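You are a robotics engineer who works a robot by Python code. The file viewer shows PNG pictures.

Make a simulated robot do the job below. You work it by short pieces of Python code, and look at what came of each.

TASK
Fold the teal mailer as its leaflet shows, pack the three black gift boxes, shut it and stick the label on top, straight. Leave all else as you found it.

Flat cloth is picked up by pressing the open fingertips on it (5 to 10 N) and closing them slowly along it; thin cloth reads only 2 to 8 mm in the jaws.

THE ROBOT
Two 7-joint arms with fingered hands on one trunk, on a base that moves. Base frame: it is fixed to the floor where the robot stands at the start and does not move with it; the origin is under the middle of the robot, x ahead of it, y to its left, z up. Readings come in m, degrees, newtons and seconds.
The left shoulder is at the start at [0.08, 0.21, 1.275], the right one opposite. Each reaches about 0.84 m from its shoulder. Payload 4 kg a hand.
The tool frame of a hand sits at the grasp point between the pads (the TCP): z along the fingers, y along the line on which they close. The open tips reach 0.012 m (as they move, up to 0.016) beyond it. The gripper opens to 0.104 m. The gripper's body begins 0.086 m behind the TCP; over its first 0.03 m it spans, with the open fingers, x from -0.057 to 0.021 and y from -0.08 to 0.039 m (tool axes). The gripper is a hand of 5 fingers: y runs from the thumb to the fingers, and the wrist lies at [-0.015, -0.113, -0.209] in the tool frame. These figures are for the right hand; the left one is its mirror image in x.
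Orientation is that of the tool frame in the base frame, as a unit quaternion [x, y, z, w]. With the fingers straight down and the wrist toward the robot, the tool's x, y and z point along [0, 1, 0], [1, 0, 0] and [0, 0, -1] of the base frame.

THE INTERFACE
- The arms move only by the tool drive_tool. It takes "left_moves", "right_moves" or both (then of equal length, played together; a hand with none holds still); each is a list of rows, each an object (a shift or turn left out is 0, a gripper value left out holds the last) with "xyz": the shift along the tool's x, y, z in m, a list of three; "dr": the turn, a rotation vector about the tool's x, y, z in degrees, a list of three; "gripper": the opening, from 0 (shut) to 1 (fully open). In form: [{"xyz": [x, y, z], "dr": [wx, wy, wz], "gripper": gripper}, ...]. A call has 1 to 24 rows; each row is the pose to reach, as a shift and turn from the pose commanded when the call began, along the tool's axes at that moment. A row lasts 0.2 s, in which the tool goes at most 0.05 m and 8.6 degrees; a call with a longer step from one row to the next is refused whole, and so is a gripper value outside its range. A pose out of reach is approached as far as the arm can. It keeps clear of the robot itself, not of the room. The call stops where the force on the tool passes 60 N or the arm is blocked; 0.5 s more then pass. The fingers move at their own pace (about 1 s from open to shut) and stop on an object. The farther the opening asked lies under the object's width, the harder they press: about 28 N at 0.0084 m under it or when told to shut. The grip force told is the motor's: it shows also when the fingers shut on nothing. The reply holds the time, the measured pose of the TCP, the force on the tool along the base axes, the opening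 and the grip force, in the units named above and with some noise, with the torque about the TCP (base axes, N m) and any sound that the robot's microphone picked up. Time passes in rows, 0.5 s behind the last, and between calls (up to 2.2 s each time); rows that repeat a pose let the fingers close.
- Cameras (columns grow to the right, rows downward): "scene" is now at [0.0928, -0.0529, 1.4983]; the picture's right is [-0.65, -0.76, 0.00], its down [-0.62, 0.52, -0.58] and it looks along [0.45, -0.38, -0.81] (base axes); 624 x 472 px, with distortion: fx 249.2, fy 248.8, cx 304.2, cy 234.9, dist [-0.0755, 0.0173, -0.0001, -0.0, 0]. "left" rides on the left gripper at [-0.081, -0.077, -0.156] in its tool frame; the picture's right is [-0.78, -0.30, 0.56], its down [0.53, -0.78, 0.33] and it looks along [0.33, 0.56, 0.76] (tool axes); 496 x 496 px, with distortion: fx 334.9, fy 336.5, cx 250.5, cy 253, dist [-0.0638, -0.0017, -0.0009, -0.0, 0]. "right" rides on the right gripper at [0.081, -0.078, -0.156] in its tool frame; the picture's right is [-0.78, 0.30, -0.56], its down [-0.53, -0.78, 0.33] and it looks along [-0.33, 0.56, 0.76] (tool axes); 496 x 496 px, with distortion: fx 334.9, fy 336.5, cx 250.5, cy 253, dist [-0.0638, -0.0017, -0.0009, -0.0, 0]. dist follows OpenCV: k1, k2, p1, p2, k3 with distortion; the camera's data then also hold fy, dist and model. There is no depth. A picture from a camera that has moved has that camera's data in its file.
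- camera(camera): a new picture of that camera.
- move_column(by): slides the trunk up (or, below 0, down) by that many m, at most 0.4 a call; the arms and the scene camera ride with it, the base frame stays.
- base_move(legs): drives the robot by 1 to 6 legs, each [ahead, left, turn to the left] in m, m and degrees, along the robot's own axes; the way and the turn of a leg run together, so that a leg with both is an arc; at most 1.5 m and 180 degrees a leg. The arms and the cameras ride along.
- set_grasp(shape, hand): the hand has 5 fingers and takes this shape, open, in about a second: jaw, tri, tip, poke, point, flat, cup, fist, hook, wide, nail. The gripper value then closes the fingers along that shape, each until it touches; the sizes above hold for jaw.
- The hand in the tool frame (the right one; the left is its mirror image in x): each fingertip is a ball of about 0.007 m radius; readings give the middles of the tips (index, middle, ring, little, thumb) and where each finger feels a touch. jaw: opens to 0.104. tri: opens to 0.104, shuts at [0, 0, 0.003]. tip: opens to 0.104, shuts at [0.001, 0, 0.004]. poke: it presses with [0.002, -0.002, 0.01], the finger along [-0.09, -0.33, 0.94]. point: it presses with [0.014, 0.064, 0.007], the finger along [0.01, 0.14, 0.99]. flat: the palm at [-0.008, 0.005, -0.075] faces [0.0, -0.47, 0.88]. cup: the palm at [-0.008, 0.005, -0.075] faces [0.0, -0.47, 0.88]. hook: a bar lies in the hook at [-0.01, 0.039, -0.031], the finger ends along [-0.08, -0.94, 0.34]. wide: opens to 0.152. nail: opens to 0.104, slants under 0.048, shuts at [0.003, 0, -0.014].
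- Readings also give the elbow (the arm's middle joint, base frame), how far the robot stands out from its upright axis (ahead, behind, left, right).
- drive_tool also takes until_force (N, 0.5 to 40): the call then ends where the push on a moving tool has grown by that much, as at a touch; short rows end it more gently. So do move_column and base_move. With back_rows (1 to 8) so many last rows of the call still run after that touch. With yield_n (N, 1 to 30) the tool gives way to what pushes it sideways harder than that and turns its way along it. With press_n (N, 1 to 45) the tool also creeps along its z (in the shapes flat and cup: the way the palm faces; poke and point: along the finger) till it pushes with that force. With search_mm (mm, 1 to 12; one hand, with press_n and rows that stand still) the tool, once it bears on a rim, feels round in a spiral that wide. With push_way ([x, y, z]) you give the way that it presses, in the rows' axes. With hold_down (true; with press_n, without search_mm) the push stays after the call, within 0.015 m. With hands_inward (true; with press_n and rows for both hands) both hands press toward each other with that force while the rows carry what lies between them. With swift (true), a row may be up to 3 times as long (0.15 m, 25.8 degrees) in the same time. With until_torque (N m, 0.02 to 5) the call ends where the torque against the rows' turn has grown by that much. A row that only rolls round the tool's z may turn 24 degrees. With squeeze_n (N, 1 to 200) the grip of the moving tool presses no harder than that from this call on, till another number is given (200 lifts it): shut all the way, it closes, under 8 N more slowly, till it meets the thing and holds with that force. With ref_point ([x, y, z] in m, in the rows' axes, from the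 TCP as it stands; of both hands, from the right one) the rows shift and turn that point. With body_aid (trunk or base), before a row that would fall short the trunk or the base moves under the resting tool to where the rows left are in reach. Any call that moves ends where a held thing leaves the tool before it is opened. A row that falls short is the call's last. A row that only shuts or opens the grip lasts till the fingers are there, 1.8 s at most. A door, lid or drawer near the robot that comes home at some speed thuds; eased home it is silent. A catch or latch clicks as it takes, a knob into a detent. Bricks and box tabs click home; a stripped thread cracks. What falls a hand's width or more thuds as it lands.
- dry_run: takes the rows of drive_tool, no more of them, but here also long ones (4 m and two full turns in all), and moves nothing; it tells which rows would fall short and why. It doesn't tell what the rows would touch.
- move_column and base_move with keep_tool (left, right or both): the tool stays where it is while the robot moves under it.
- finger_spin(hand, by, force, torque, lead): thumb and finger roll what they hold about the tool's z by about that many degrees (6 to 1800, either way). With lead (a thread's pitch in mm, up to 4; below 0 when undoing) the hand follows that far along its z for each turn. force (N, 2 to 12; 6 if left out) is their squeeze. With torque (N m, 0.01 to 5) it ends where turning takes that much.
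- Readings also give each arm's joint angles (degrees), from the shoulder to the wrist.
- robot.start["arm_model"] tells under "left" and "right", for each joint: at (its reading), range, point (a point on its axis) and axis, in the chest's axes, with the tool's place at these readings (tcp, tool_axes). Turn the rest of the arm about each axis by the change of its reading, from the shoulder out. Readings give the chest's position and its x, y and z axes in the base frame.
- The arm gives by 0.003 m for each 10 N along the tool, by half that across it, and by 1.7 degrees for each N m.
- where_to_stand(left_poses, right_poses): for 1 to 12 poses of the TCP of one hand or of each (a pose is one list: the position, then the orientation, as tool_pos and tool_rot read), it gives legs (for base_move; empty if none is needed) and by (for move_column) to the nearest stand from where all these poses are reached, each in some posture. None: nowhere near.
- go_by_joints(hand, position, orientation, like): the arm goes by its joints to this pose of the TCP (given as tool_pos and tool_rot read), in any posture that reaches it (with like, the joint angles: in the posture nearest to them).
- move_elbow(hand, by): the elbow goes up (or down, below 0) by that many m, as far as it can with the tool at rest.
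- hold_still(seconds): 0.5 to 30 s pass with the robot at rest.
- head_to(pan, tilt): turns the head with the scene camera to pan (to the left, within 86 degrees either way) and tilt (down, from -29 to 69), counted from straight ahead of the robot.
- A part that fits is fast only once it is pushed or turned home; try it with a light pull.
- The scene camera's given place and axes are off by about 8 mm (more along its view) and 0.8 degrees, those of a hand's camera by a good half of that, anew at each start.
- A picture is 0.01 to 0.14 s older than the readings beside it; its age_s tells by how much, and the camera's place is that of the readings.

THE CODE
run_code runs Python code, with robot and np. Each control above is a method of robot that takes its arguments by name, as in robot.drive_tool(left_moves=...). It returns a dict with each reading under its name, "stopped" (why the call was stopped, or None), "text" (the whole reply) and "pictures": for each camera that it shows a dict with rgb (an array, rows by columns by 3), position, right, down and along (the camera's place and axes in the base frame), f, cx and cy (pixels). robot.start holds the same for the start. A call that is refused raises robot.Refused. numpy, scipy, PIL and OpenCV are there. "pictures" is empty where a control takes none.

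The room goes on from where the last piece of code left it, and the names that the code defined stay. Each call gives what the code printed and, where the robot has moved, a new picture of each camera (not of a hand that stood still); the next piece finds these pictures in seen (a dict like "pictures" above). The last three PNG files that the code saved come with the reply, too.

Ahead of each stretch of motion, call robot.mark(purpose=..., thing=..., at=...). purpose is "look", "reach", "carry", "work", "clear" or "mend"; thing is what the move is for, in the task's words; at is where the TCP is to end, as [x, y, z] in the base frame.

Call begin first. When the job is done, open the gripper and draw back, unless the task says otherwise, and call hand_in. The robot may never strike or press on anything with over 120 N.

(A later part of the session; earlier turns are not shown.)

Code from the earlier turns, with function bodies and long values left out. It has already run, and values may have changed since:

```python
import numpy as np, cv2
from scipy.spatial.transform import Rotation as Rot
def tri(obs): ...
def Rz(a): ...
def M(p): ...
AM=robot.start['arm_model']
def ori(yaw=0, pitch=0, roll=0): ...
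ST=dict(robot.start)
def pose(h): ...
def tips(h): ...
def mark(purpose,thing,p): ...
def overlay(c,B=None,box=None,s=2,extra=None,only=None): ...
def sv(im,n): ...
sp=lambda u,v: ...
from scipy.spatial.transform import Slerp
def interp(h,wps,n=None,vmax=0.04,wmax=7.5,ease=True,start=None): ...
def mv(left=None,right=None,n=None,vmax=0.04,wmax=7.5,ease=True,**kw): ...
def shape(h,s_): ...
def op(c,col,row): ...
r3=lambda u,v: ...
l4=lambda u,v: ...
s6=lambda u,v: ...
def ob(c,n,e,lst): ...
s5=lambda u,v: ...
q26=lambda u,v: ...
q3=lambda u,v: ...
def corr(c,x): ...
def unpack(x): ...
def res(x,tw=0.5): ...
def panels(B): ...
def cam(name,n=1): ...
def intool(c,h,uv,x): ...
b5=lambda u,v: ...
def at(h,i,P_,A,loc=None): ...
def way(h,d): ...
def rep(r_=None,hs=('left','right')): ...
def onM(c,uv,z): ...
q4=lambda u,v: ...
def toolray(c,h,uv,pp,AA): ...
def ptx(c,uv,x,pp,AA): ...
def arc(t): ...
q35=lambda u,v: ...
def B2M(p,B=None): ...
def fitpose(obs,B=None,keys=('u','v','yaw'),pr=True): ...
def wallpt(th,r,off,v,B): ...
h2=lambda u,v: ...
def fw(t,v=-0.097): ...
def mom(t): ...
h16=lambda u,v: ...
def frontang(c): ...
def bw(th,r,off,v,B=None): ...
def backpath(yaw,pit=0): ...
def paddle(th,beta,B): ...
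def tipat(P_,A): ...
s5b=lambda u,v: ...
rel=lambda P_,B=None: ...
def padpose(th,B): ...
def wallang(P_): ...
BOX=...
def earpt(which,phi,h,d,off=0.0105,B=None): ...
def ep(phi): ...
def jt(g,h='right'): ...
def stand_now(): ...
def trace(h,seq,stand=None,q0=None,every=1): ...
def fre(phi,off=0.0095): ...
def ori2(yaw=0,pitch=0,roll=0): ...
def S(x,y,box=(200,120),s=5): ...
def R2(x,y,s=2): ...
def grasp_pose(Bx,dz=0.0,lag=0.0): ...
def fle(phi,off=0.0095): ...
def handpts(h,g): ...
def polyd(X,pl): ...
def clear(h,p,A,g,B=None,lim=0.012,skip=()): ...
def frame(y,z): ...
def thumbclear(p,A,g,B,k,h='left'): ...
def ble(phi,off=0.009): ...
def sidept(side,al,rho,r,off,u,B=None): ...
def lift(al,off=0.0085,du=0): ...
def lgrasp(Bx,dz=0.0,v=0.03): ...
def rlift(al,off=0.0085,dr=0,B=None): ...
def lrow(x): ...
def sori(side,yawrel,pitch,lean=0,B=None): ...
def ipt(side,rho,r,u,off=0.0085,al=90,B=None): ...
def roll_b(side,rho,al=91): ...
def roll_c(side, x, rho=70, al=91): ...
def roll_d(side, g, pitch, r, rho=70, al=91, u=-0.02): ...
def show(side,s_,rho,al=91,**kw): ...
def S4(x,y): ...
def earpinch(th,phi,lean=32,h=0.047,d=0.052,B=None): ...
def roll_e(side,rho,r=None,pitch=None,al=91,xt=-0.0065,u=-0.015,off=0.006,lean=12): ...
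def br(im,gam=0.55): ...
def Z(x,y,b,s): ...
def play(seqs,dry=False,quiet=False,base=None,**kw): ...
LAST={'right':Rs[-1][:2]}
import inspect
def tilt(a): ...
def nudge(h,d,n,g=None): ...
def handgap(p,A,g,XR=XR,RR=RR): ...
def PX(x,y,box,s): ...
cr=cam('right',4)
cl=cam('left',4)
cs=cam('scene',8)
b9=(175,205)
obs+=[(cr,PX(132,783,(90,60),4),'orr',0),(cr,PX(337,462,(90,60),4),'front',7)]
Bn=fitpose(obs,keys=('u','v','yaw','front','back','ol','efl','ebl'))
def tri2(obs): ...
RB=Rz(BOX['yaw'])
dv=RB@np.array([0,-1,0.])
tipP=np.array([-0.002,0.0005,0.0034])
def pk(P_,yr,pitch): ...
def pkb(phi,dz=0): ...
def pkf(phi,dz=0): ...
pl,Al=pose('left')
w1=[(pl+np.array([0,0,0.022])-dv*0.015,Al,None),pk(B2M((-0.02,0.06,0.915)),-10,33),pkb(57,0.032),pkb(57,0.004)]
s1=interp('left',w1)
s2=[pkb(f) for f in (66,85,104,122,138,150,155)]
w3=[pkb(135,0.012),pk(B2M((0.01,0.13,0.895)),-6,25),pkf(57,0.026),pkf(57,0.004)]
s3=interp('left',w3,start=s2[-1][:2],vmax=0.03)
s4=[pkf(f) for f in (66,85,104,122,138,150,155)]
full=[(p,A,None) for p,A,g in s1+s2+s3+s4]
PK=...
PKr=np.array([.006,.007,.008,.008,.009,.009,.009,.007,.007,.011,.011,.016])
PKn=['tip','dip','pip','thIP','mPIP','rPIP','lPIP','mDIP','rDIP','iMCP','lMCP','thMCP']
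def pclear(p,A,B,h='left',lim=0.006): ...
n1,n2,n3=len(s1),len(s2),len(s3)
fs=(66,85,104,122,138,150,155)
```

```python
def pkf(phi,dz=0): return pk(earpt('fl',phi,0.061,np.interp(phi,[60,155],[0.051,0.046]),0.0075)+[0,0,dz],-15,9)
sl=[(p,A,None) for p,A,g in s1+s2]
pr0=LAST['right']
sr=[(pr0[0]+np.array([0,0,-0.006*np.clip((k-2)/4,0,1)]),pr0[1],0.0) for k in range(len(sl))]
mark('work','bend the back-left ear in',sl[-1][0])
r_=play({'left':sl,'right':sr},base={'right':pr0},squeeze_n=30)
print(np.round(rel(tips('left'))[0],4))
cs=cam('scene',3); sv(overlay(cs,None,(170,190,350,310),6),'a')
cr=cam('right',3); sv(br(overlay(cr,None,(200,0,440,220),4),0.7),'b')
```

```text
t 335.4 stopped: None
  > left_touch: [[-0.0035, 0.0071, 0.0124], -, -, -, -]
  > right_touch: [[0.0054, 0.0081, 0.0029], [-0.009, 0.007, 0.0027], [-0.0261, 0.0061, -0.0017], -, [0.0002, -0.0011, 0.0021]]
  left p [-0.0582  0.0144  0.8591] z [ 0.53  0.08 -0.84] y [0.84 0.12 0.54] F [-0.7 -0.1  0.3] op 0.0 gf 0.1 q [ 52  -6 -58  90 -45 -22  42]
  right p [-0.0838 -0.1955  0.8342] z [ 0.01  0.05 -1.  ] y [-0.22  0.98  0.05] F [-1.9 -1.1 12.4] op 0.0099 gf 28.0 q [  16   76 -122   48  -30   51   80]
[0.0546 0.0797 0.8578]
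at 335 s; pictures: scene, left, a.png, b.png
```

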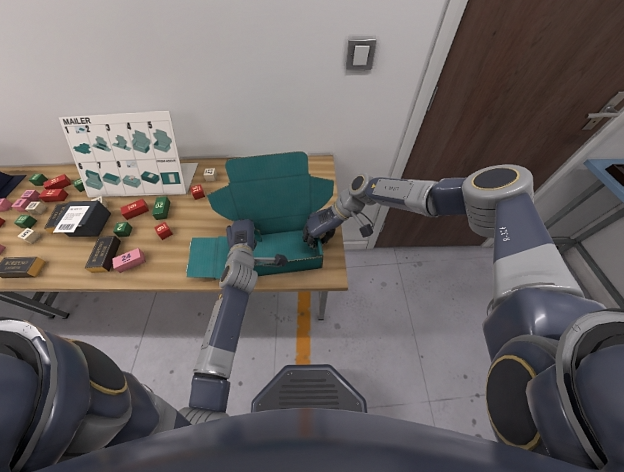

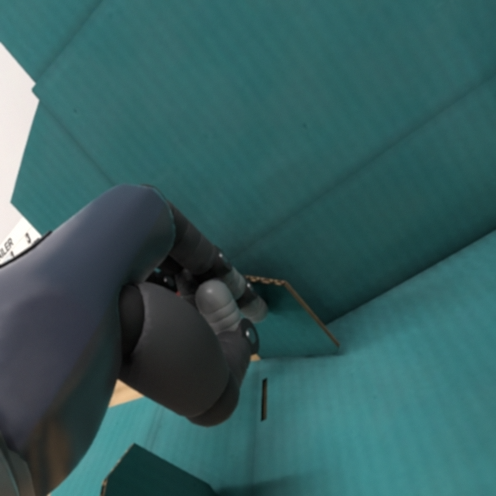

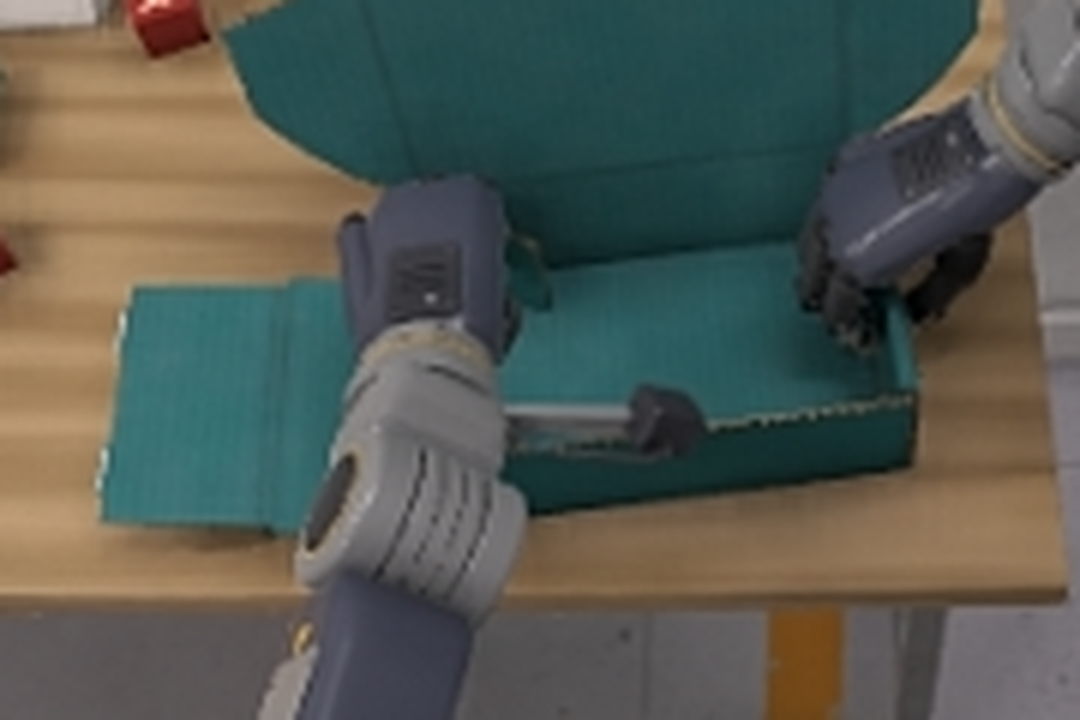

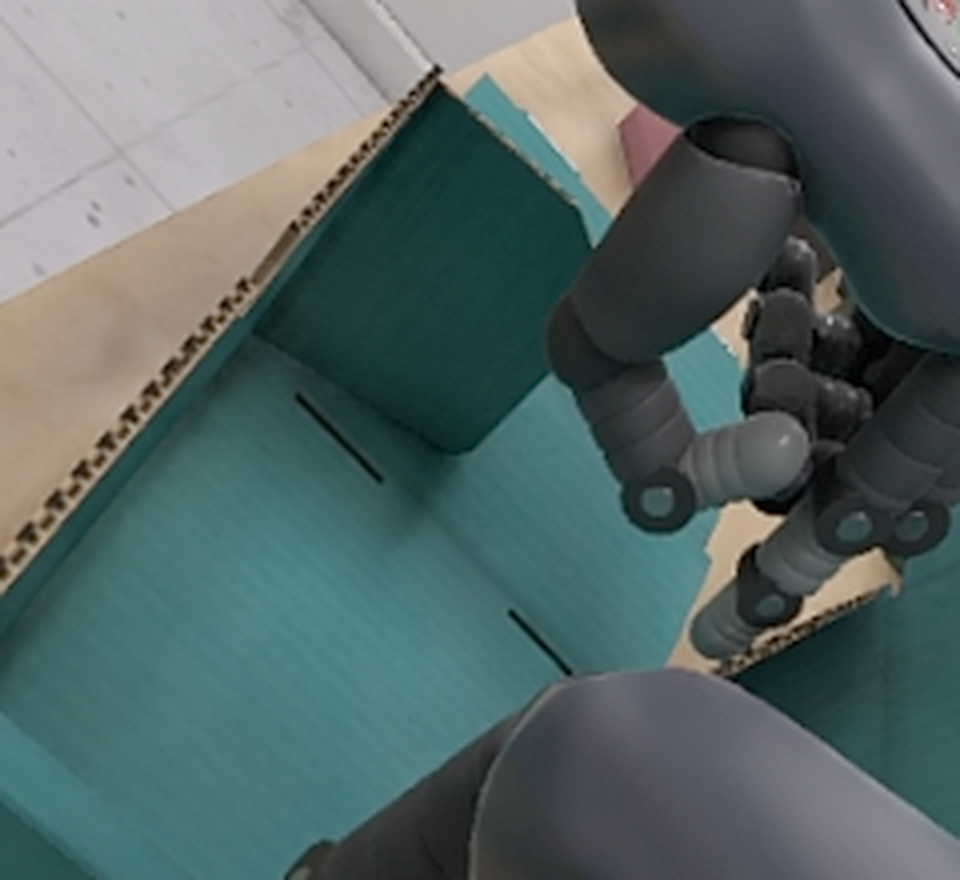

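```python
cl=cam('left',3)
bS=(170,190)
obs=[(cs,PX(*xy,bS,6),n,i) for xy,n,i in (((133,288),'il',2),((102,520),'il',3),((912,466),'front',0),((917,398),'front',7))]
obs+=[(cr,PX(*xy,(200,0),4),n,i) for xy,n,i in (((340,437),'slot2','c'),((440,75),'front',2),((460,458),'efl',1))]
obs+=[(cl,np.array(xy,float),n,i) for xy,n,i in (((265,399),'slot0','c'),((341,353),'ebl',1))]
Bn=fitpose(obs,dict(BOX,ebl=150),keys=('u','v','yaw','ol','efl','ebl'))
BOX.update(Bn)
sv(br(overlay(cl,BOX,(100,200,420,496),3,only=('floor','back','ebl','efl','ol','slot0')),0.7),'a')
```

```text
{'u': np.float64(-0.0891), 'v': np.float64(-0.0736), 'yaw': np.float64(8.1744), 'ol': np.float64(13.76), 'efl': np.float64(68.362), 'ebl': np.float64(150.1322)} res [-0.4 -0.5 -0.2  0.9 -0.4 -0.8  0.4 -0.4  0.9  2.   0.9 -2.2  1.9 -0.1
  0.4  1.3  0.6  0.2]
at 335 s; pictures: a.png
```

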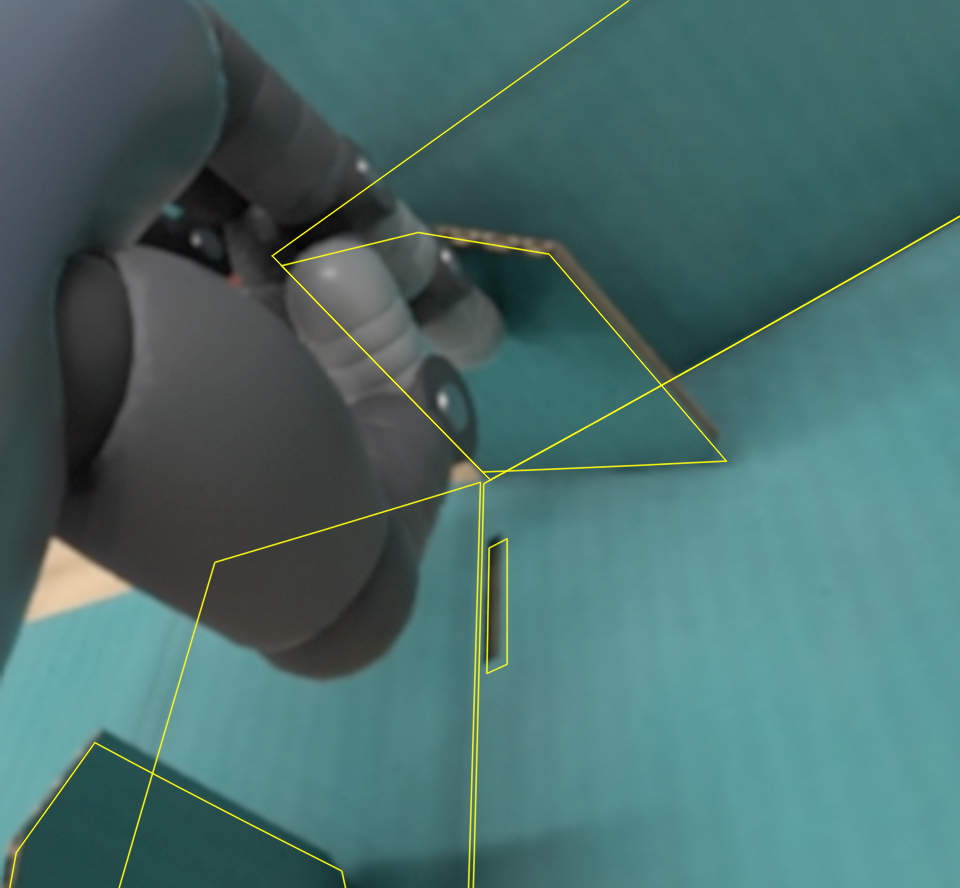

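```python
print(ST['left_fingertips'])
RB=Rz(BOX['yaw']); dv=RB@np.array([0,-1,0.])
tipP=np.array([-0.002,0.001,0.005])
w3=[pkb(138,0.012),pk(B2M((0.01,0.13,0.897)),-6,25),pkf(57,0.026),pkf(57,0.004)]
s3=interp('left',w3,vmax=0.03)
s4=[pkf(f) for f in (66,85,104,122,138,149,154)]
sl=[(p,A,None) for p,A,g in s3+s4]
mark('work','bend the front-left ear in',sl[-1][0])
r_=play({'left':sl})
print(np.round(rel(tips('left'))[0],4))
cs=cam('scene',3); sv(overlay(cs,None,(170,190,350,310),6),'a')
cr=cam('right',3); sv(br(overlay(cr,None,(200,0,440,220),4),0.7),'b')
```

```text
[[-0.0018, 0.0046, 0.0044], [0.0088, -0.0036, -0.0472], [0.0251, -0.0071, -0.0552], [0.0381, -0.0094, -0.061], [-0.0058, -0.0028, -0.0409]]
t 339.0 stopped: None
  > left_touch: [[-0.0064, -0.0039, 0.0012], -, -, -, -]
  left p [-0.1545  0.0035  0.8703] z [ 0.16 -0.02 -0.99] y [ 0.98 -0.12  0.16] F [1.1 0.6 1.1] op 0.0 gf 0.0 q [ 34 -10 -34 110   2 -56 -10]
[-0.0541  0.0839  0.8678]
at 339 s; pictures: scene, left, a.png, b.png
```

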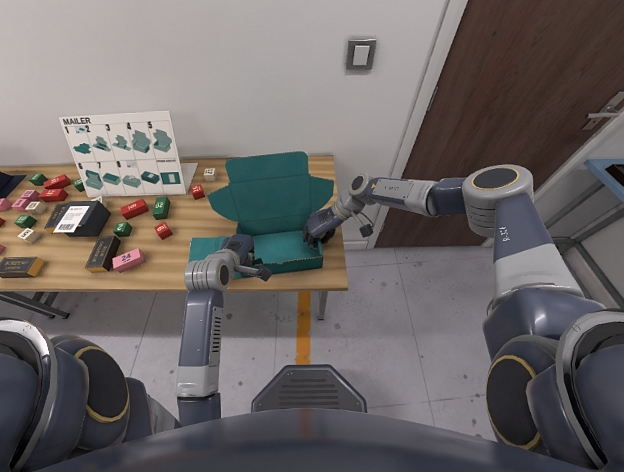

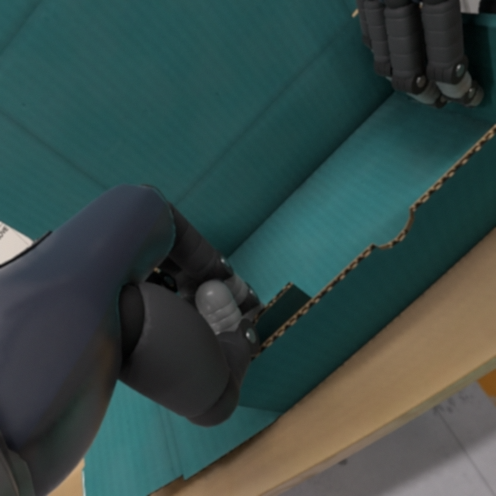

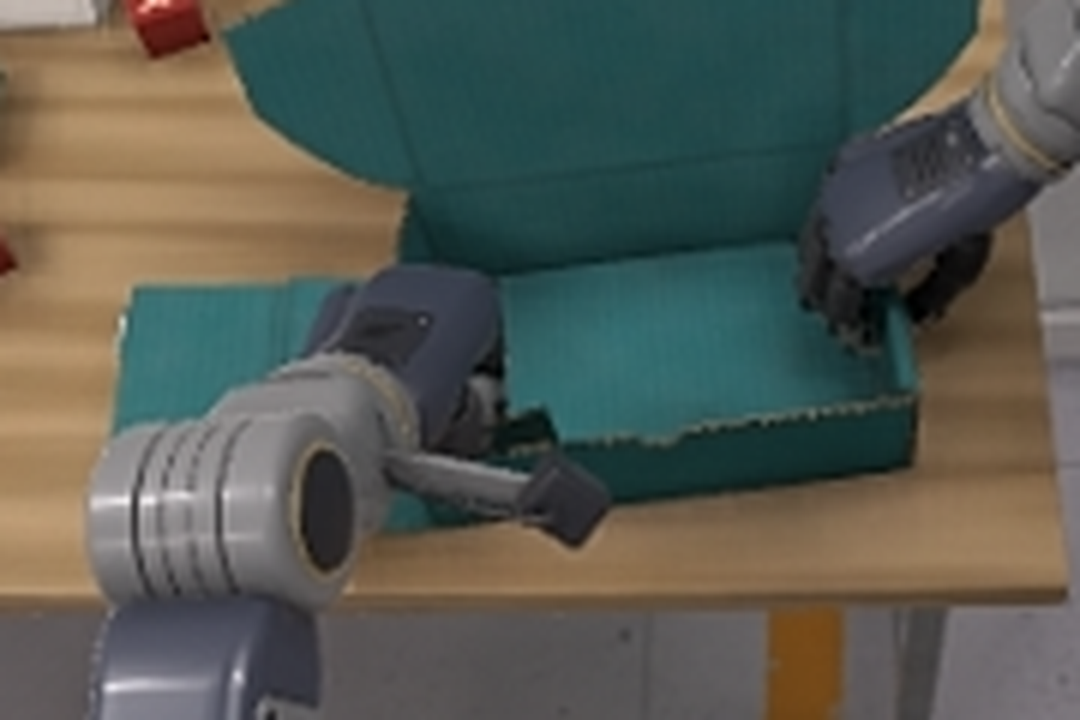

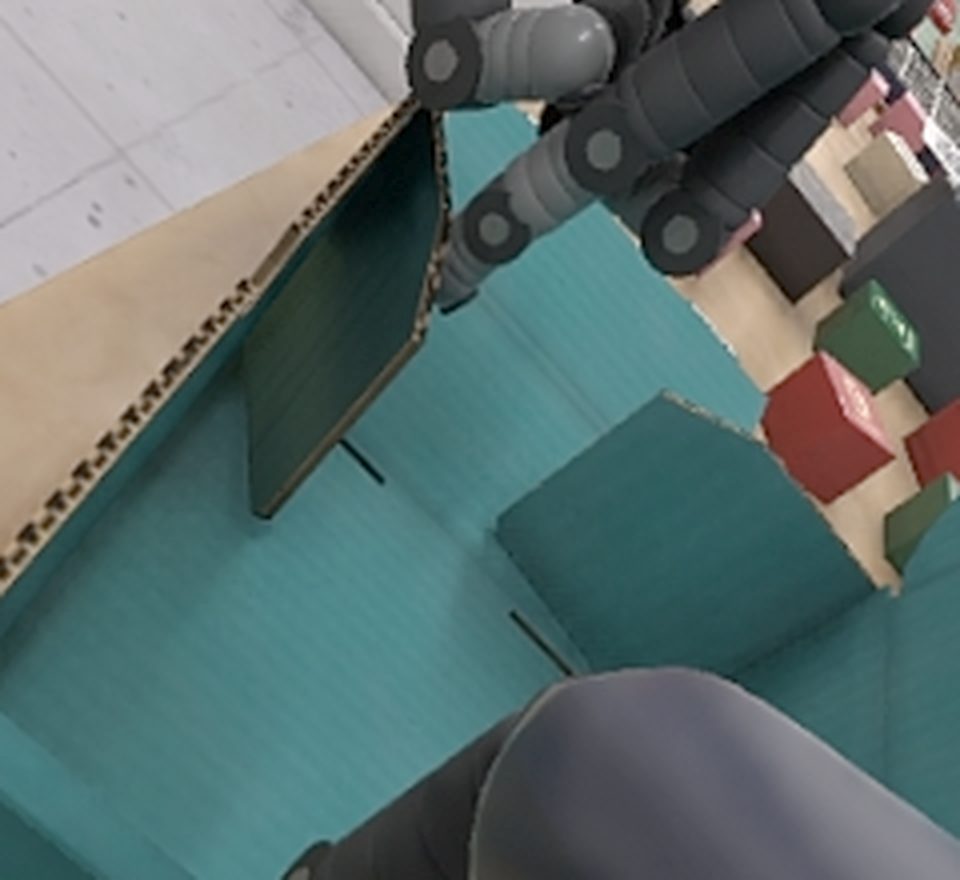

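```python
obs=[(cs,PX(*xy,bS,6),n,i) for xy,n,i in (((133,288),'il',2),((912,466),'front',0),((917,398),'front',7))]
obs+=[(cr,PX(*xy,(200,0),4),n,i) for xy,n,i in (((262,522),'efl',1),((422,338),'efl',2),((492,530),'ebl',1),((666,392),'ebl',2))]
Bn=fitpose(obs,dict(BOX,efl=150,ebl=80),keys=('ol','efl','ebl'))
BOX.update(Bn)
def llift(al,off=0.0085,dr=0,B=None):
    B=BOX if B is None else B
    A=ori(B['yaw']-np.interp(al,[0,95],[35,68]),np.interp(al,[0,95],[68,50]),0); g=0.8
    rho=np.interp(al,[0,15,95],[0,8,14])
    P_=sidept('l',al,rho,np.interp(al,[0,30,95],[0.150,0.146,0.138])+dr,off,np.interp(al,[0,20,95],[-0.056,-0.052,-0.025]),B)
    return (P_-A@jt(g,'left')[4],A,g),dict(B,ol=al,il=rho)
Bq=dict(BOX,efl=85,ebl=85)
seq=[]
for al in (10,14,22,35,50,65,78,87):
    s_,Bx=llift(al,B=Bq); seq.append(s_); print(al,np.round(s_[0],3),clear('left',*s_,Bx,lim=0.015))
for rho in (19,30,46,58,70):
    s_=roll_b('l',rho,al=88); seq.append(s_); show('l',s_,rho,al=88,efl=88,ebl=88)
for x in (0.3,0.62):
    s_=roll_c('l',x,al=88); seq.append(s_); show('l',s_,70,al=88,efl=88,ebl=88)
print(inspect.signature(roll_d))
for a in ((0.1,19,0.061),(0.25,16.5,0.059),(0.42,16,0.056),(0.55,19,0.055),(0.58,25.5,0.054),(0.58,32,0.053),(0.56,37,0.053)):
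    s_=roll_d('l',*a); seq.append(s_); show('l',s_,70,al=88,efl=88,ebl=88)
for rho in (80,90,100,110,120,135,150,165,178):
    s_=roll_e('l',rho,al=88,xt=-0.011); seq.append(s_); show('l',s_,rho,al=88,efl=88,ebl=88)
trace('left',seq,every=2)
```

```text
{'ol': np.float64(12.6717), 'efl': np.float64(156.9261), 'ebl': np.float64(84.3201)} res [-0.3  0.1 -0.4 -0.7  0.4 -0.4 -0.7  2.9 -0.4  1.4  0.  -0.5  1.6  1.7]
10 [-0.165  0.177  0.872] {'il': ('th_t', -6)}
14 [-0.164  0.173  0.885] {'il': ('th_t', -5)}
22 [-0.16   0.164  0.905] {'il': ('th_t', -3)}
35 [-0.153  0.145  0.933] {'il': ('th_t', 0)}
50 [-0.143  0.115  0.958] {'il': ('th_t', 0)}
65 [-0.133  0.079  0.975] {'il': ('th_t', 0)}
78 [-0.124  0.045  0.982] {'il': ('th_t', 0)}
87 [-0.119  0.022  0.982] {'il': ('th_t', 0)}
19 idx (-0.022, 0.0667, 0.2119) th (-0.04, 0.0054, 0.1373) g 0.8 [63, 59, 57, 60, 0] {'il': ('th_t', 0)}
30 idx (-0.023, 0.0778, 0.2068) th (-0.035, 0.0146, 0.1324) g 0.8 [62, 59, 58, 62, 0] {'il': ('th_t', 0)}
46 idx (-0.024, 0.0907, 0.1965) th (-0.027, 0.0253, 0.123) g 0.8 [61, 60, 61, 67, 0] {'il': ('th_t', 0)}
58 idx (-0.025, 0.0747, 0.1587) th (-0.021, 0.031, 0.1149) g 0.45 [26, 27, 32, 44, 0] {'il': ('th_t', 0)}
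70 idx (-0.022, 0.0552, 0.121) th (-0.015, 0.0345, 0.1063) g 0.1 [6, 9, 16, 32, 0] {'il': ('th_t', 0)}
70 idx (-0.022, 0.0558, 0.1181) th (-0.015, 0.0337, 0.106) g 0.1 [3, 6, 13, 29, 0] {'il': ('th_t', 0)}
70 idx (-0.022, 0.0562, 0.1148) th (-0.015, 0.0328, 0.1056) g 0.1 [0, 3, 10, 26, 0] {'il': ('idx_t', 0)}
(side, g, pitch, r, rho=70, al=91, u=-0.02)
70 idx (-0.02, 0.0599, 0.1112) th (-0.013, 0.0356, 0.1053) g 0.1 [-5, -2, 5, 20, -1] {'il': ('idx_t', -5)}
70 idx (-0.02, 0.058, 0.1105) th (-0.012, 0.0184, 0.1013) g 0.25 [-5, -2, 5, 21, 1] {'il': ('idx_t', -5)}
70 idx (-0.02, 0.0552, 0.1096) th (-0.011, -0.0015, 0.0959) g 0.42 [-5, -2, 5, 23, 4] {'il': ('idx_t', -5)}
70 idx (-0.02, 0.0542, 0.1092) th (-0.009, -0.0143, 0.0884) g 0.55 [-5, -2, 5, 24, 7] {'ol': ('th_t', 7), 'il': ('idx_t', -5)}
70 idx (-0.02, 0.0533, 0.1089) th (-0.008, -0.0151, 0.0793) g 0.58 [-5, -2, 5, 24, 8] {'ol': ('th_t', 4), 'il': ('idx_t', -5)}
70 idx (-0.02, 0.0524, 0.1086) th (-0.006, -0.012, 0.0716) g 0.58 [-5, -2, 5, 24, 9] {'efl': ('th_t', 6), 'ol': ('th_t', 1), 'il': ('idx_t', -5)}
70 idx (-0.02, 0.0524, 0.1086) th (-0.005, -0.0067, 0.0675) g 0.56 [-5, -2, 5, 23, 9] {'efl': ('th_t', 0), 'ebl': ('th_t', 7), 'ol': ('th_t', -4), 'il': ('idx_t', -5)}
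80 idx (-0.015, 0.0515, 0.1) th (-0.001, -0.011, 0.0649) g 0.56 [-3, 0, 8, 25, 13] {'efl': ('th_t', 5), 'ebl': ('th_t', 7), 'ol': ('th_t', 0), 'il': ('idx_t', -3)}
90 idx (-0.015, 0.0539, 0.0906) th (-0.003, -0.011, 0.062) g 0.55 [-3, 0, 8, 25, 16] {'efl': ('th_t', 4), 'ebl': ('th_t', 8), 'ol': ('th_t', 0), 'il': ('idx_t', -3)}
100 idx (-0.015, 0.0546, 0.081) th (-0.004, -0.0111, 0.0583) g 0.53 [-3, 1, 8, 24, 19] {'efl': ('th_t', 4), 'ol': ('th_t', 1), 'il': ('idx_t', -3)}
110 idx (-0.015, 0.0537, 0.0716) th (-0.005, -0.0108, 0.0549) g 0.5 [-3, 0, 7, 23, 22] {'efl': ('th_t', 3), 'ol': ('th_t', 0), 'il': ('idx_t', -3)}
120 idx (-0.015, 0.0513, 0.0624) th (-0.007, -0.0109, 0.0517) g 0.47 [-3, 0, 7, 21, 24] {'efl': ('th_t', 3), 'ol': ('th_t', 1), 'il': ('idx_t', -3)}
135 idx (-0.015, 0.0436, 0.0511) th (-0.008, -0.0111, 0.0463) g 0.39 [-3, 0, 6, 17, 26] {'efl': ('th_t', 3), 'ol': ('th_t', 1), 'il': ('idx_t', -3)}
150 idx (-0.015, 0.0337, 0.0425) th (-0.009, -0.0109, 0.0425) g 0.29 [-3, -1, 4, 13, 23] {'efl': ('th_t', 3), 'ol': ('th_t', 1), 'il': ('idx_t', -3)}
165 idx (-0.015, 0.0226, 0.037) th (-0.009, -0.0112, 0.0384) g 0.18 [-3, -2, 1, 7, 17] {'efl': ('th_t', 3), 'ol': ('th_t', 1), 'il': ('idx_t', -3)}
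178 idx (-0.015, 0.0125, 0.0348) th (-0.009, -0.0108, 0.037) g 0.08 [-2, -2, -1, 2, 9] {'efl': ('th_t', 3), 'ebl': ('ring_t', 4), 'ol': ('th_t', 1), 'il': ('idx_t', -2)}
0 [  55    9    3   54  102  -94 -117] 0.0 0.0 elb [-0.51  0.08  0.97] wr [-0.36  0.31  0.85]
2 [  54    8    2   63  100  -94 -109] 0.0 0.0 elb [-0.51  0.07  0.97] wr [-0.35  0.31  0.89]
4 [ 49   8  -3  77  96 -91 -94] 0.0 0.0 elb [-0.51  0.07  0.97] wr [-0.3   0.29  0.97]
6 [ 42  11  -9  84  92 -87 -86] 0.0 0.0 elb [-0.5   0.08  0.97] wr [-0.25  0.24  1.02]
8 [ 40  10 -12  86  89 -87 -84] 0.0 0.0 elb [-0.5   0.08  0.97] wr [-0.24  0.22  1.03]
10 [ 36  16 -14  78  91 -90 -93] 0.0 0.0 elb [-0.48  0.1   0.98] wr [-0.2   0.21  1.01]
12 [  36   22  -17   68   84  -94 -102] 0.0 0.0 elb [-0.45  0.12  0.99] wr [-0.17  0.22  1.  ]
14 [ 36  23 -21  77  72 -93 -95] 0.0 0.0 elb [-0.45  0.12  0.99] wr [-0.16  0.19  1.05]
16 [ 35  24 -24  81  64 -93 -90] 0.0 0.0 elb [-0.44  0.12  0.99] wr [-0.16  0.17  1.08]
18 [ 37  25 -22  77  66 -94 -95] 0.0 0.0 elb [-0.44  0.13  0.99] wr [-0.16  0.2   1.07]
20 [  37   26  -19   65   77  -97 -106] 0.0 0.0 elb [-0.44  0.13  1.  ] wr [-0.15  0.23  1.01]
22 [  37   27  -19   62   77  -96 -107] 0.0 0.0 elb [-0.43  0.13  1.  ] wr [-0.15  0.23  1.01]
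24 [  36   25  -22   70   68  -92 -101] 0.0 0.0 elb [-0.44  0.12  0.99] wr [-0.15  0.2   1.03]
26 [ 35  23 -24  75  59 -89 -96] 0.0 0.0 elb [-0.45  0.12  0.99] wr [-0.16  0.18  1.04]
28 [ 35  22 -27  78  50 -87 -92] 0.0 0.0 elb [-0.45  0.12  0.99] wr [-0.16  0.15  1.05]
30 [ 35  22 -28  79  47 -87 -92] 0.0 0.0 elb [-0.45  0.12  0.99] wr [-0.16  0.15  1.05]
at 339 s; pictures: none, as the robot has not moved
```

```python
for h in ('left','right'): print(h,[j['range'] for j in robot.start['arm_model'][h]['joints']] if 'joints' in robot.start['arm_model'][h] else robot.start['arm_model'][h].keys())
st0=np.array(stand_now())
for dvv,du in ((0,0),(0.08,0),(0.15,0)):
    st=st0+[du,dvv,0]
    print('--- stand',np.round(st,3))
    trace('right',[pose('right')+(0,)],stand=st)
    trace('left',seq,stand=st,q0=[30,70,-100,70,20,-40,-80],every=5)
```

```text
left dict_keys(['at', 'range', 'point', 'axis', 'slides', 'tcp', 'tool_axes'])
right dict_keys(['at', 'range', 'point', 'axis', 'slides', 'tcp', 'tool_axes'])
--- stand [-0.603 -0.156  1.273]
0 [  16   75 -122   47  -30   52   79] 0.0 0.0 elb [-0.25 -0.46  1.21] wr [-0.05 -0.31  1.04]
0 [  89   52 -138   54   35   77   21] 0.0 0.0 elb [-0.53  0.3   1.1 ] wr [-0.36  0.31  0.85]
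5 [  78   75 -134   82   34   56   29] 0.0 0.0 elb [-0.48  0.34  1.21] wr [-0.28  0.27  1.  ]
10 [  60   77 -133   78   29   55   31] 0.0 0.0 elb [-0.39  0.32  1.22] wr [-0.2   0.21  1.01]
15 [  45   93 -140   80   22   38   38] 0.0 0.0 elb [-0.32  0.28  1.3 ] wr [-0.16  0.17  1.08]
20 [  49   81 -140   65   20   59   32] 0.0 0.0 elb [-0.34  0.29  1.24] wr [-0.15  0.23  1.01]
25 [  45   87 -143   73   20   40   35] 0.0 0.0 elb [-0.32  0.27  1.27] wr [-0.16  0.19  1.04]
30 [  39   91 -146   79   11   23   48] 0.0 0.0 elb [-0.3   0.25  1.3 ] wr [-0.16  0.15  1.05]
--- stand [-0.603 -0.076  1.273]
0 [  25   75 -123   47  -30   57   73] 0.0 0.0 elb [-0.27 -0.43  1.21] wr [-0.05 -0.31  1.04]
0 [  89   50 -143   66   40   69    8] 0.0 0.0 elb [-0.53  0.38  1.09] wr [-0.36  0.31  0.85]
5 [  74   71 -134   91   43   45   16] 0.0 0.0 elb [-0.46  0.42  1.19] wr [-0.28  0.27  1.  ]
10 [  52   75 -131   83   38   44   22] 0.0 0.0 elb [-0.36  0.38  1.21] wr [-0.2   0.21  1.01]
15 [  35   93 -140   84   33   28   33] 0.0 0.0 elb [-0.29  0.32  1.3 ] wr [-0.16  0.17  1.08]
20 [  41   82 -141   72   31   48   27] 0.0 0.0 elb [-0.31  0.34  1.25] wr [-0.15  0.23  1.01]
25 [  35   88 -143   78   32   30   30] 0.0 0.0 elb [-0.29  0.32  1.28] wr [-0.16  0.19  1.04]
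30 [  28   92 -146   82   23   14   46] 0.0 0.0 elb [-0.27  0.29  1.3 ] wr [-0.16  0.15  1.05]
--- stand [-0.603 -0.006  1.273]
0 [  32   75 -124   44  -30   64   66] 0.0 0.0 elb [-0.29 -0.38  1.21] wr [-0.05 -0.31  1.04]
0 [  87   46 -145   72   44   64   -2] 0.0 0.0 elb [-0.52  0.43  1.08] wr [-0.36  0.31  0.85]
5 [  69   64 -131   95   49   36    4] 0.0 0.0 elb [-0.44  0.47  1.15] wr [-0.28  0.27  1.  ]
10 [  45   71 -127   85   46   35   14] 0.0 0.0 elb [-0.33  0.42  1.19] wr [-0.2   0.21  1.01]
15 [  26   91 -137   84   43   20   28] 0.0 0.0 elb [-0.26  0.35  1.29] wr [-0.16  0.17  1.08]
20 [  33   81 -139   74   39   39   22] 0.0 0.0 elb [-0.28  0.38  1.24] wr [-0.15  0.23  1.01]
25 [  26   86 -141   79   41   22   26] 0.0 0.0 elb [-0.26  0.35  1.27] wr [-0.16  0.19  1.04]
30 [  17   92 -146   81   39    8   38] 0.0 0.0 elb [-0.24  0.3   1.3 ] wr [-0.16  0.15  1.05]
at 339 s; pictures: none, as the robot has not moved
```

```python
print(AM['left']['range'])
pl,Al=pose('left')
s0,_=llift(10,B=Bq)
pre=(s0[0]+RB@np.array([-0.005,0.045,-0.0]),s0[1],0.8)
print(np.round(rel(s0[0]+s0[1]@jt(0.8,'left')[4]),4), clear('left',*pre,dict(Bq,ol=13),lim=0.03))
w=[(pl+np.array([0,0,0.035])+RB@np.array([0.01,0.01,0]),Al,None),(pre[0]+np.array([0,0,0.06]),pre[1],None),(pre[0],pre[1],None)]
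allseq=[(p,A,None) for p,A,g in interp('left',w)+seq]
play({'left':allseq},dry=True);
```

```text
[[-107.0, 107.0], [-66.0, 124.0], [-147.0, 147.0], [2.0, 147.0], [-164.0, 164.0], [-115.0, 115.0], [-172.0, 172.0]]
[-0.054   0.27    0.8262] {'il': ('th_t', 29), 'table': ('th_t', 19)}
DRY 44 every row is in reach
at 339 s; pictures: scene
```

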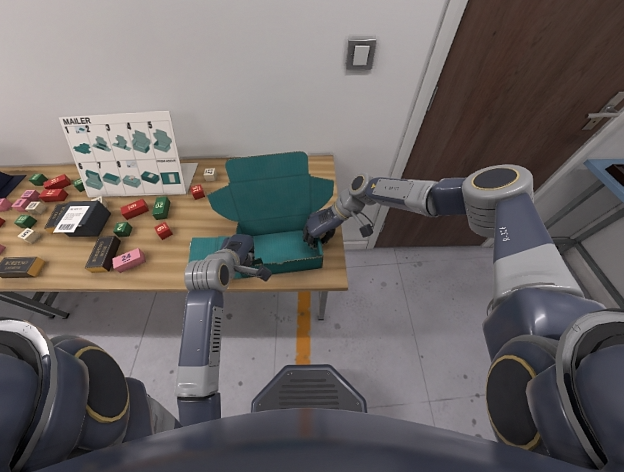

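```python
s0,_=llift(6,B=Bq)
pre=(s0[0]+RB@np.array([-0.03,0.03,0.0]),s0[1],0.8)
hov=(pre[0]+np.array([0,0,0.035]),pre[1],None)
w=[(pl+np.array([0,0,0.033])+RB@np.array([0.012,0.008,0]),Al,None),(0.5*(pl+hov[0])+np.array([0,0,0.035]),Slerp([0,1],Rot.from_matrix([Al,hov[1]]))(0.5).as_matrix(),None),hov]
sq=[(p,A,None) for p,A,g in interp('left',w)]
for s_ in sq[::2]: print(np.round(rel(s_[0]),3),pclear(s_[0],s_[1],dict(Bq,ol=20),lim=0.012))
print(clear('left',hov[0],hov[1],1.0,dict(Bq,ol=20),lim=0.03))
mark('reach','left side wall',hov[0])
r_=play({'left':sq})
if not r_['stopped']: shape('left','jaw')
cs=cam('scene',4); sv(overlay(cs,None,(160,190,340,310),6),'a')
cr=cam('right',3); sv(br(overlay(cr,None,(200,0,440,220),4),0.7),'b')
```

```text
[-0.046  0.089  0.891] {}
[-0.044  0.115  0.911] {}
[-0.055  0.157  0.917] {}
[-0.064  0.199  0.917] {}
[-0.068  0.239  0.911] {}
[-0.071  0.282  0.899] {}
{}
t 342.0 stopped: None
  left p [-0.2012  0.2051  0.8957] z [ 0.8  -0.44 -0.4 ] y [ 0.35 -0.19  0.92] F [ 0.  -0.4 -0.5] op 0.0 gf 0.1 q [  57    8   11   60   99 -101 -111]
left jaw None [[-0.0055, 0.0559, 0.0032], [0.0108, 0.0514, 0.0045], [0.0282, 0.0553, 0.0007], [0.0444, 0.0471, -0.0138], [-0.0011, -0.0552, 0.0033]]
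at 343 s; pictures: scene, left, a.png, b.png
```

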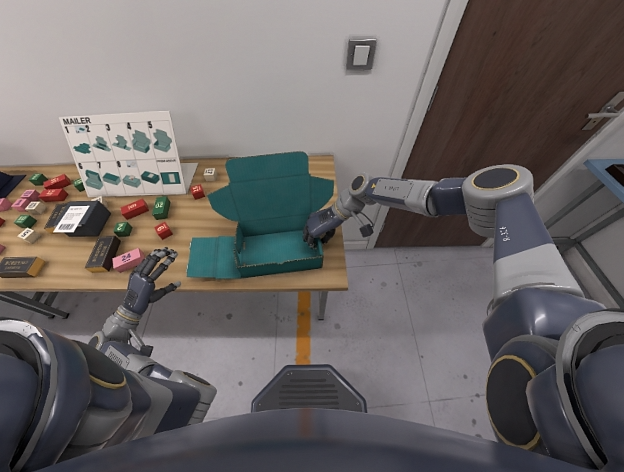

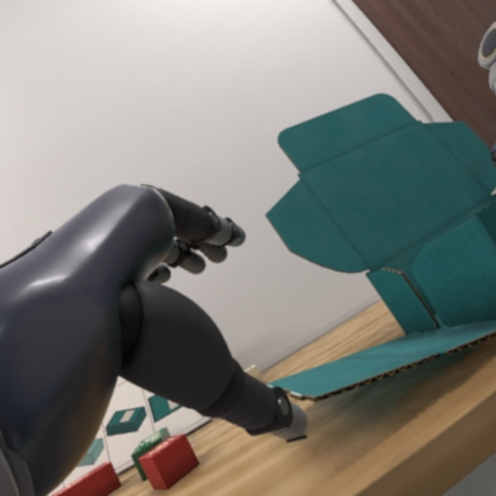

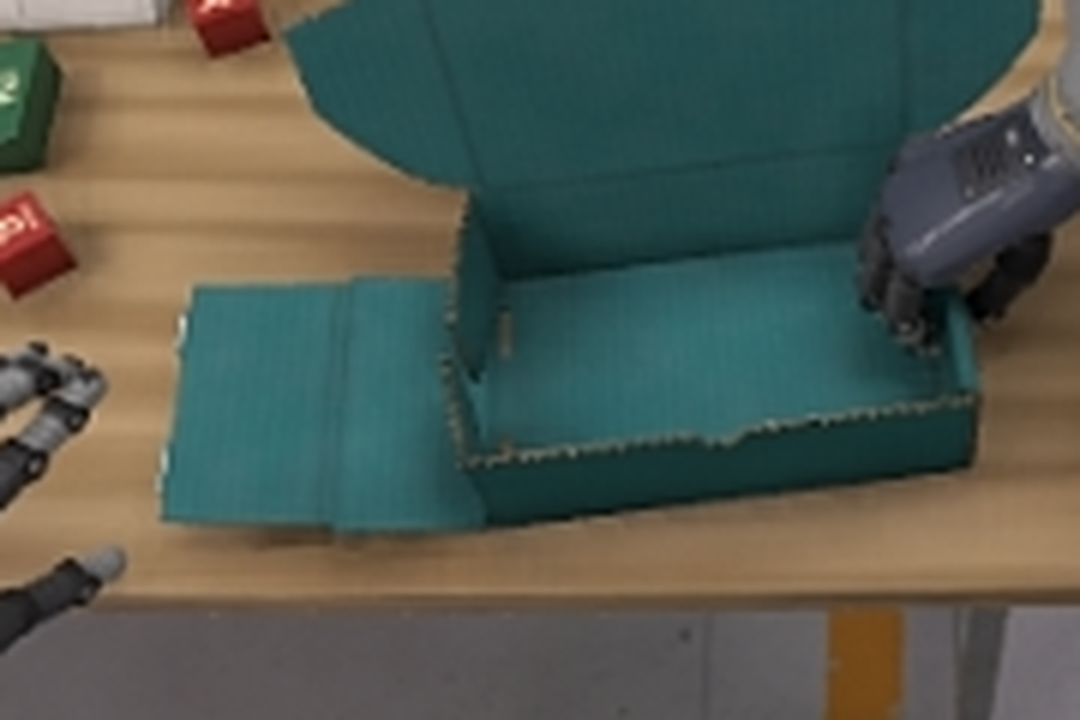

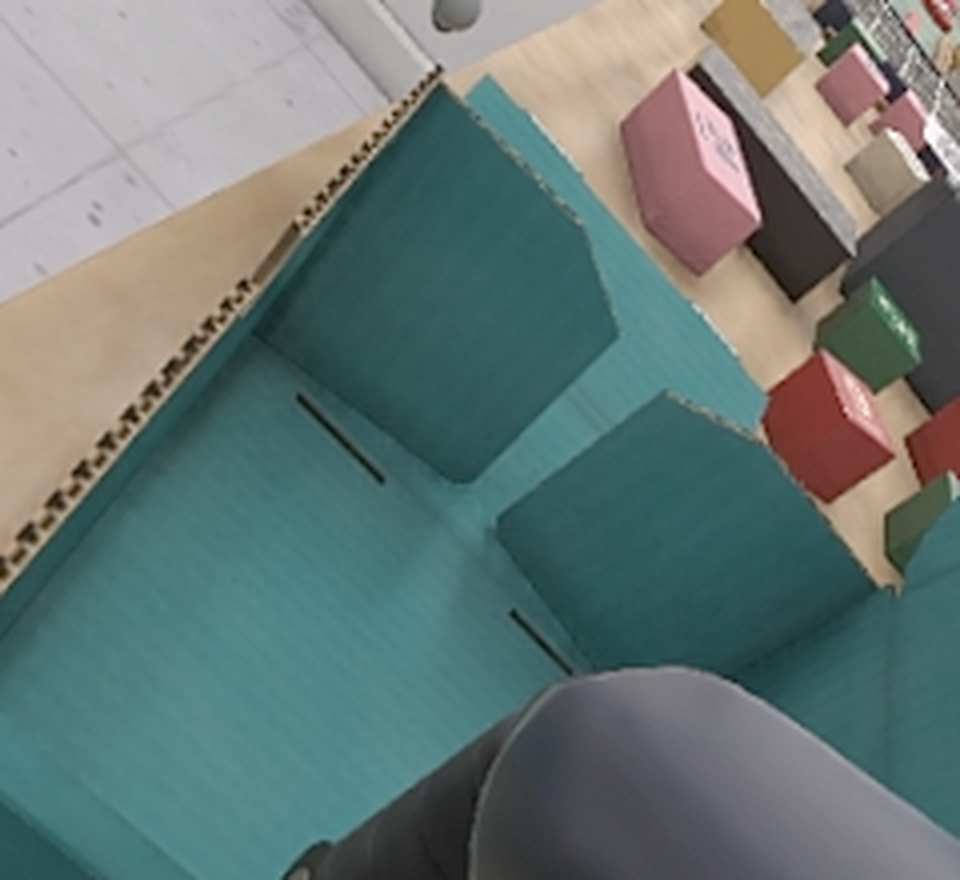

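```python
BOX.update(efl=83,ebl=83,ol=13); Bq=dict(BOX,efl=88,ebl=88)
s0,_=llift(6,B=Bq)
pre=(s0[0]+RB@np.array([-0.022,0.022,0.002]),s0[1],0.8)
sq=interp('left',[pre,s0],vmax=0.025)
ls=[llift(al,B=Bq)[0] for al in (10,17,26,36,46,56,66,75,82,86,87)]
sq=sq+ls
print(max(np.linalg.norm(a[0]-b[0]) for a,b in zip(sq,sq[1:])))
mark('work','raise the left side wall',sq[-1][0])
r_=play({'left':sq}); rep(None,('right',))
cs=cam('scene',3); sv(overlay(cs,dict(Bq,ol=87,il=13),(170,170,350,310),6,only=('floor','front','ol','il','efl','ebl')),'a')
cr=cam('right',3); sv(br(overlay(cr,dict(Bq,ol=87,il=13),(200,0,496,220),3.5,only=('ol','il','efl','ebl','slot0','slot2')),0.7),'b')
```

```text
0.027215731068544923
t 346.5 stopped: None
  > left_touch: [-, -, -, -, [-0.0028, -0.0472, 0.0093]]
  left p [-0.1175  0.0208  0.9827] z [ 0.43 -0.65 -0.63] y [ 0.34 -0.53  0.78] F [-0.8  0.9 -0.5] op 0.0835 gf 0.0 q [ 34  12  -4  84  89 -87 -84]
  right p [-0.0838 -0.1952  0.8339] z [ 0.01  0.05 -1.  ] y [-0.21  0.98  0.04] F [-1.7 -1.7 13. ] op 0.0099 gf 28.2 q [  16   76 -122   48  -30   51   80]
at 346 s; pictures: scene, left, a.png, b.png
```

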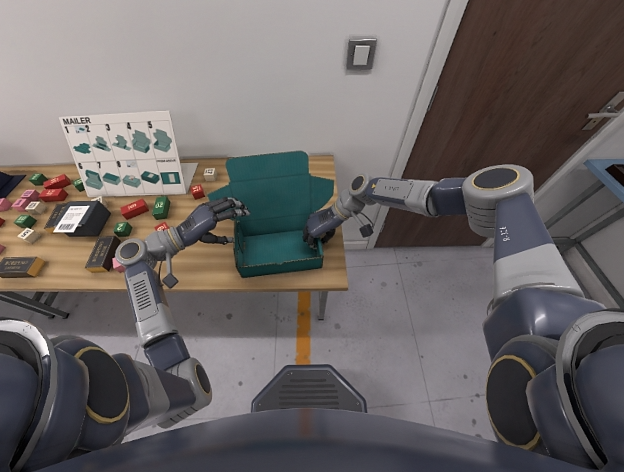

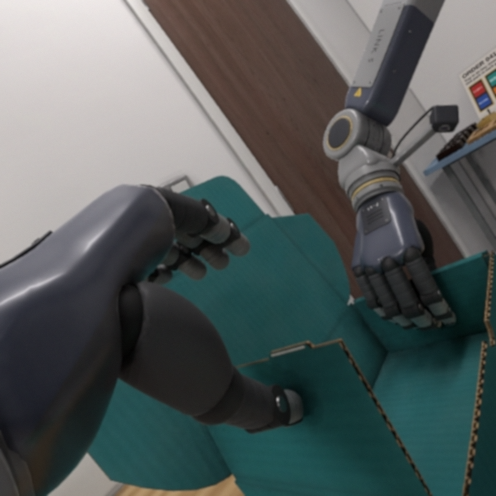

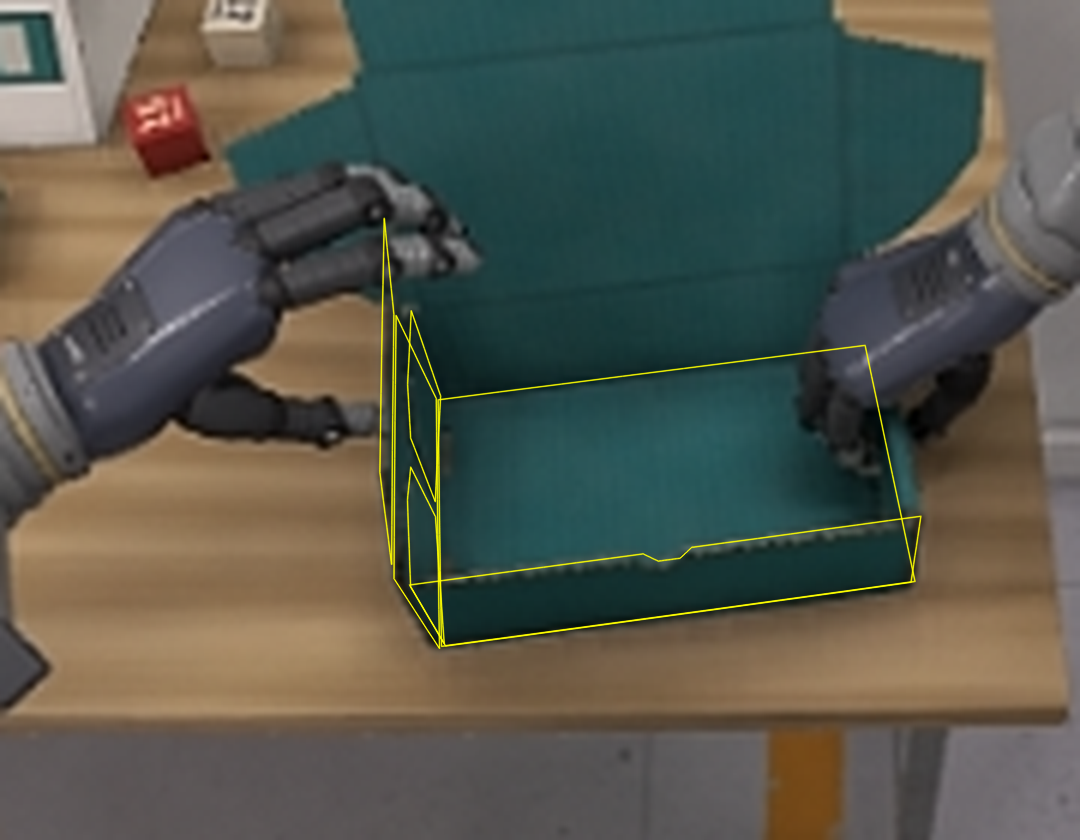

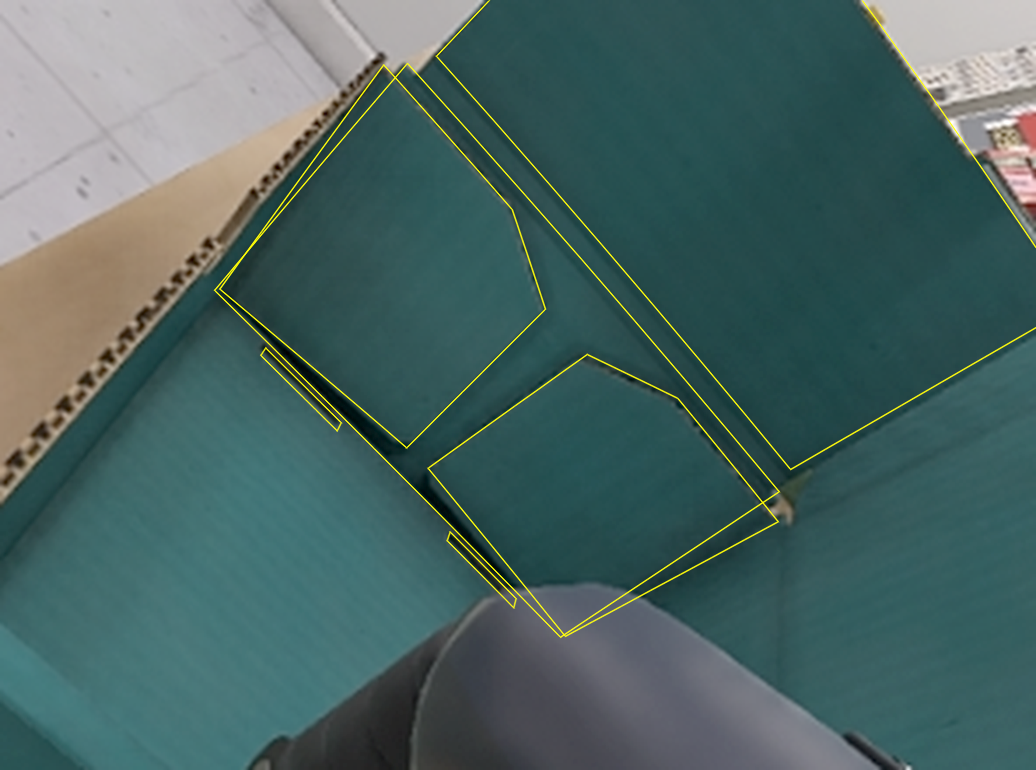

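```python
BOX.update(efl=88,ebl=88,ol=87,il=13)
sq=[roll_b('l',rho,al=89.5) for rho in (17,24,34,46,58,70)]+[roll_c('l',x,al=89.5) for x in (0.3,0.62)]
sq+=[roll_d('l',*a,al=89.5) for a in ((0.1,19,0.061),(0.25,16.5,0.059),(0.42,16,0.056),(0.55,19,0.055),(0.59,25.5,0.054),(0.60,32,0.053))]
sq+=[roll_e('l',76,al=89,xt=-0.013),roll_e('l',86,al=88.5,xt=-0.012),roll_e('l',96,al=88,xt=-0.012)]
# give the fingers time where the opening changes fast
sq2=[]
prev=pose('left')+(0.8,)
for s_ in sq:
    k=int(max(np.ceil(abs(s_[2]-prev[2])/0.19),np.ceil(np.degrees(Rot.from_matrix(prev[1].T@s_[1]).magnitude())/8),1))
    for j in range(1,k+1):
        t=j/k; sq2.append((prev[0]*(1-t)+s_[0]*t,Slerp([0,1],Rot.from_matrix([prev[1],s_[1]]))(t).as_matrix(),prev[2]*(1-t)+s_[2]*t))
    prev=s_
print(len(sq2),[round(s_[2],2) for s_ in sq2])
mark('work','roll the left inner wall over',sq2[-1][0])
r_=play({'left':sq2},squeeze_n=22); rep(None,('right',))
print(np.round(rel(tips('left')),4))
Bx=dict(BOX,ol=88,il=96)
cs=cam('scene',3); sv(overlay(cs,Bx,(170,170,350,310),6,only=('floor','front','ol','il')),'a')
cr=cam('right',3); sv(br(overlay(cr,Bx,(200,0,496,220),3.5,only=('il','efl','ebl','slot0','slot2')),0.7),'b')
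```

```text
19 [np.float64(0.8), np.float64(0.8), np.float64(0.8), np.float64(0.8), np.float64(0.62), np.float64(0.45), np.float64(0.28), np.float64(0.1), np.float64(0.1), 0.1, 0.1, 0.25, 0.42, 0.55, 0.59, 0.6, 0.6, 0.57, 0.55]
t 350.7 stopped: None
  > left_touch: [[-0.0087, 0.0401, 0.0107], -, -, -, [0.0001, -0.0294, 0.0059]]
  left p [-0.1101  0.0264  0.8776] z [ 0.25 -0.37 -0.9 ] y [ 0.04 -0.92  0.39] F [0.4 3.8 1.7] op 0.0574 gf 10.9 q [  34   25  -17   69   68  -94 -103]
  right p [-0.0845 -0.1956  0.8333] z [ 0.01  0.05 -1.  ] y [-0.21  0.98  0.04] F [-0.6 -3.1 12.6] op 0.0099 gf 28.3 q [  16   76 -122   48  -30   51   80]
[[-0.0152  0.0655  0.8869]
 [ 0.0022  0.0687  0.889 ]
 [ 0.0184  0.0708  0.8969]
 [ 0.0291  0.0745  0.9102]
 [-0.0021  0.133   0.8615]]
at 351 s; pictures: scene, left, a.png, b.png
```

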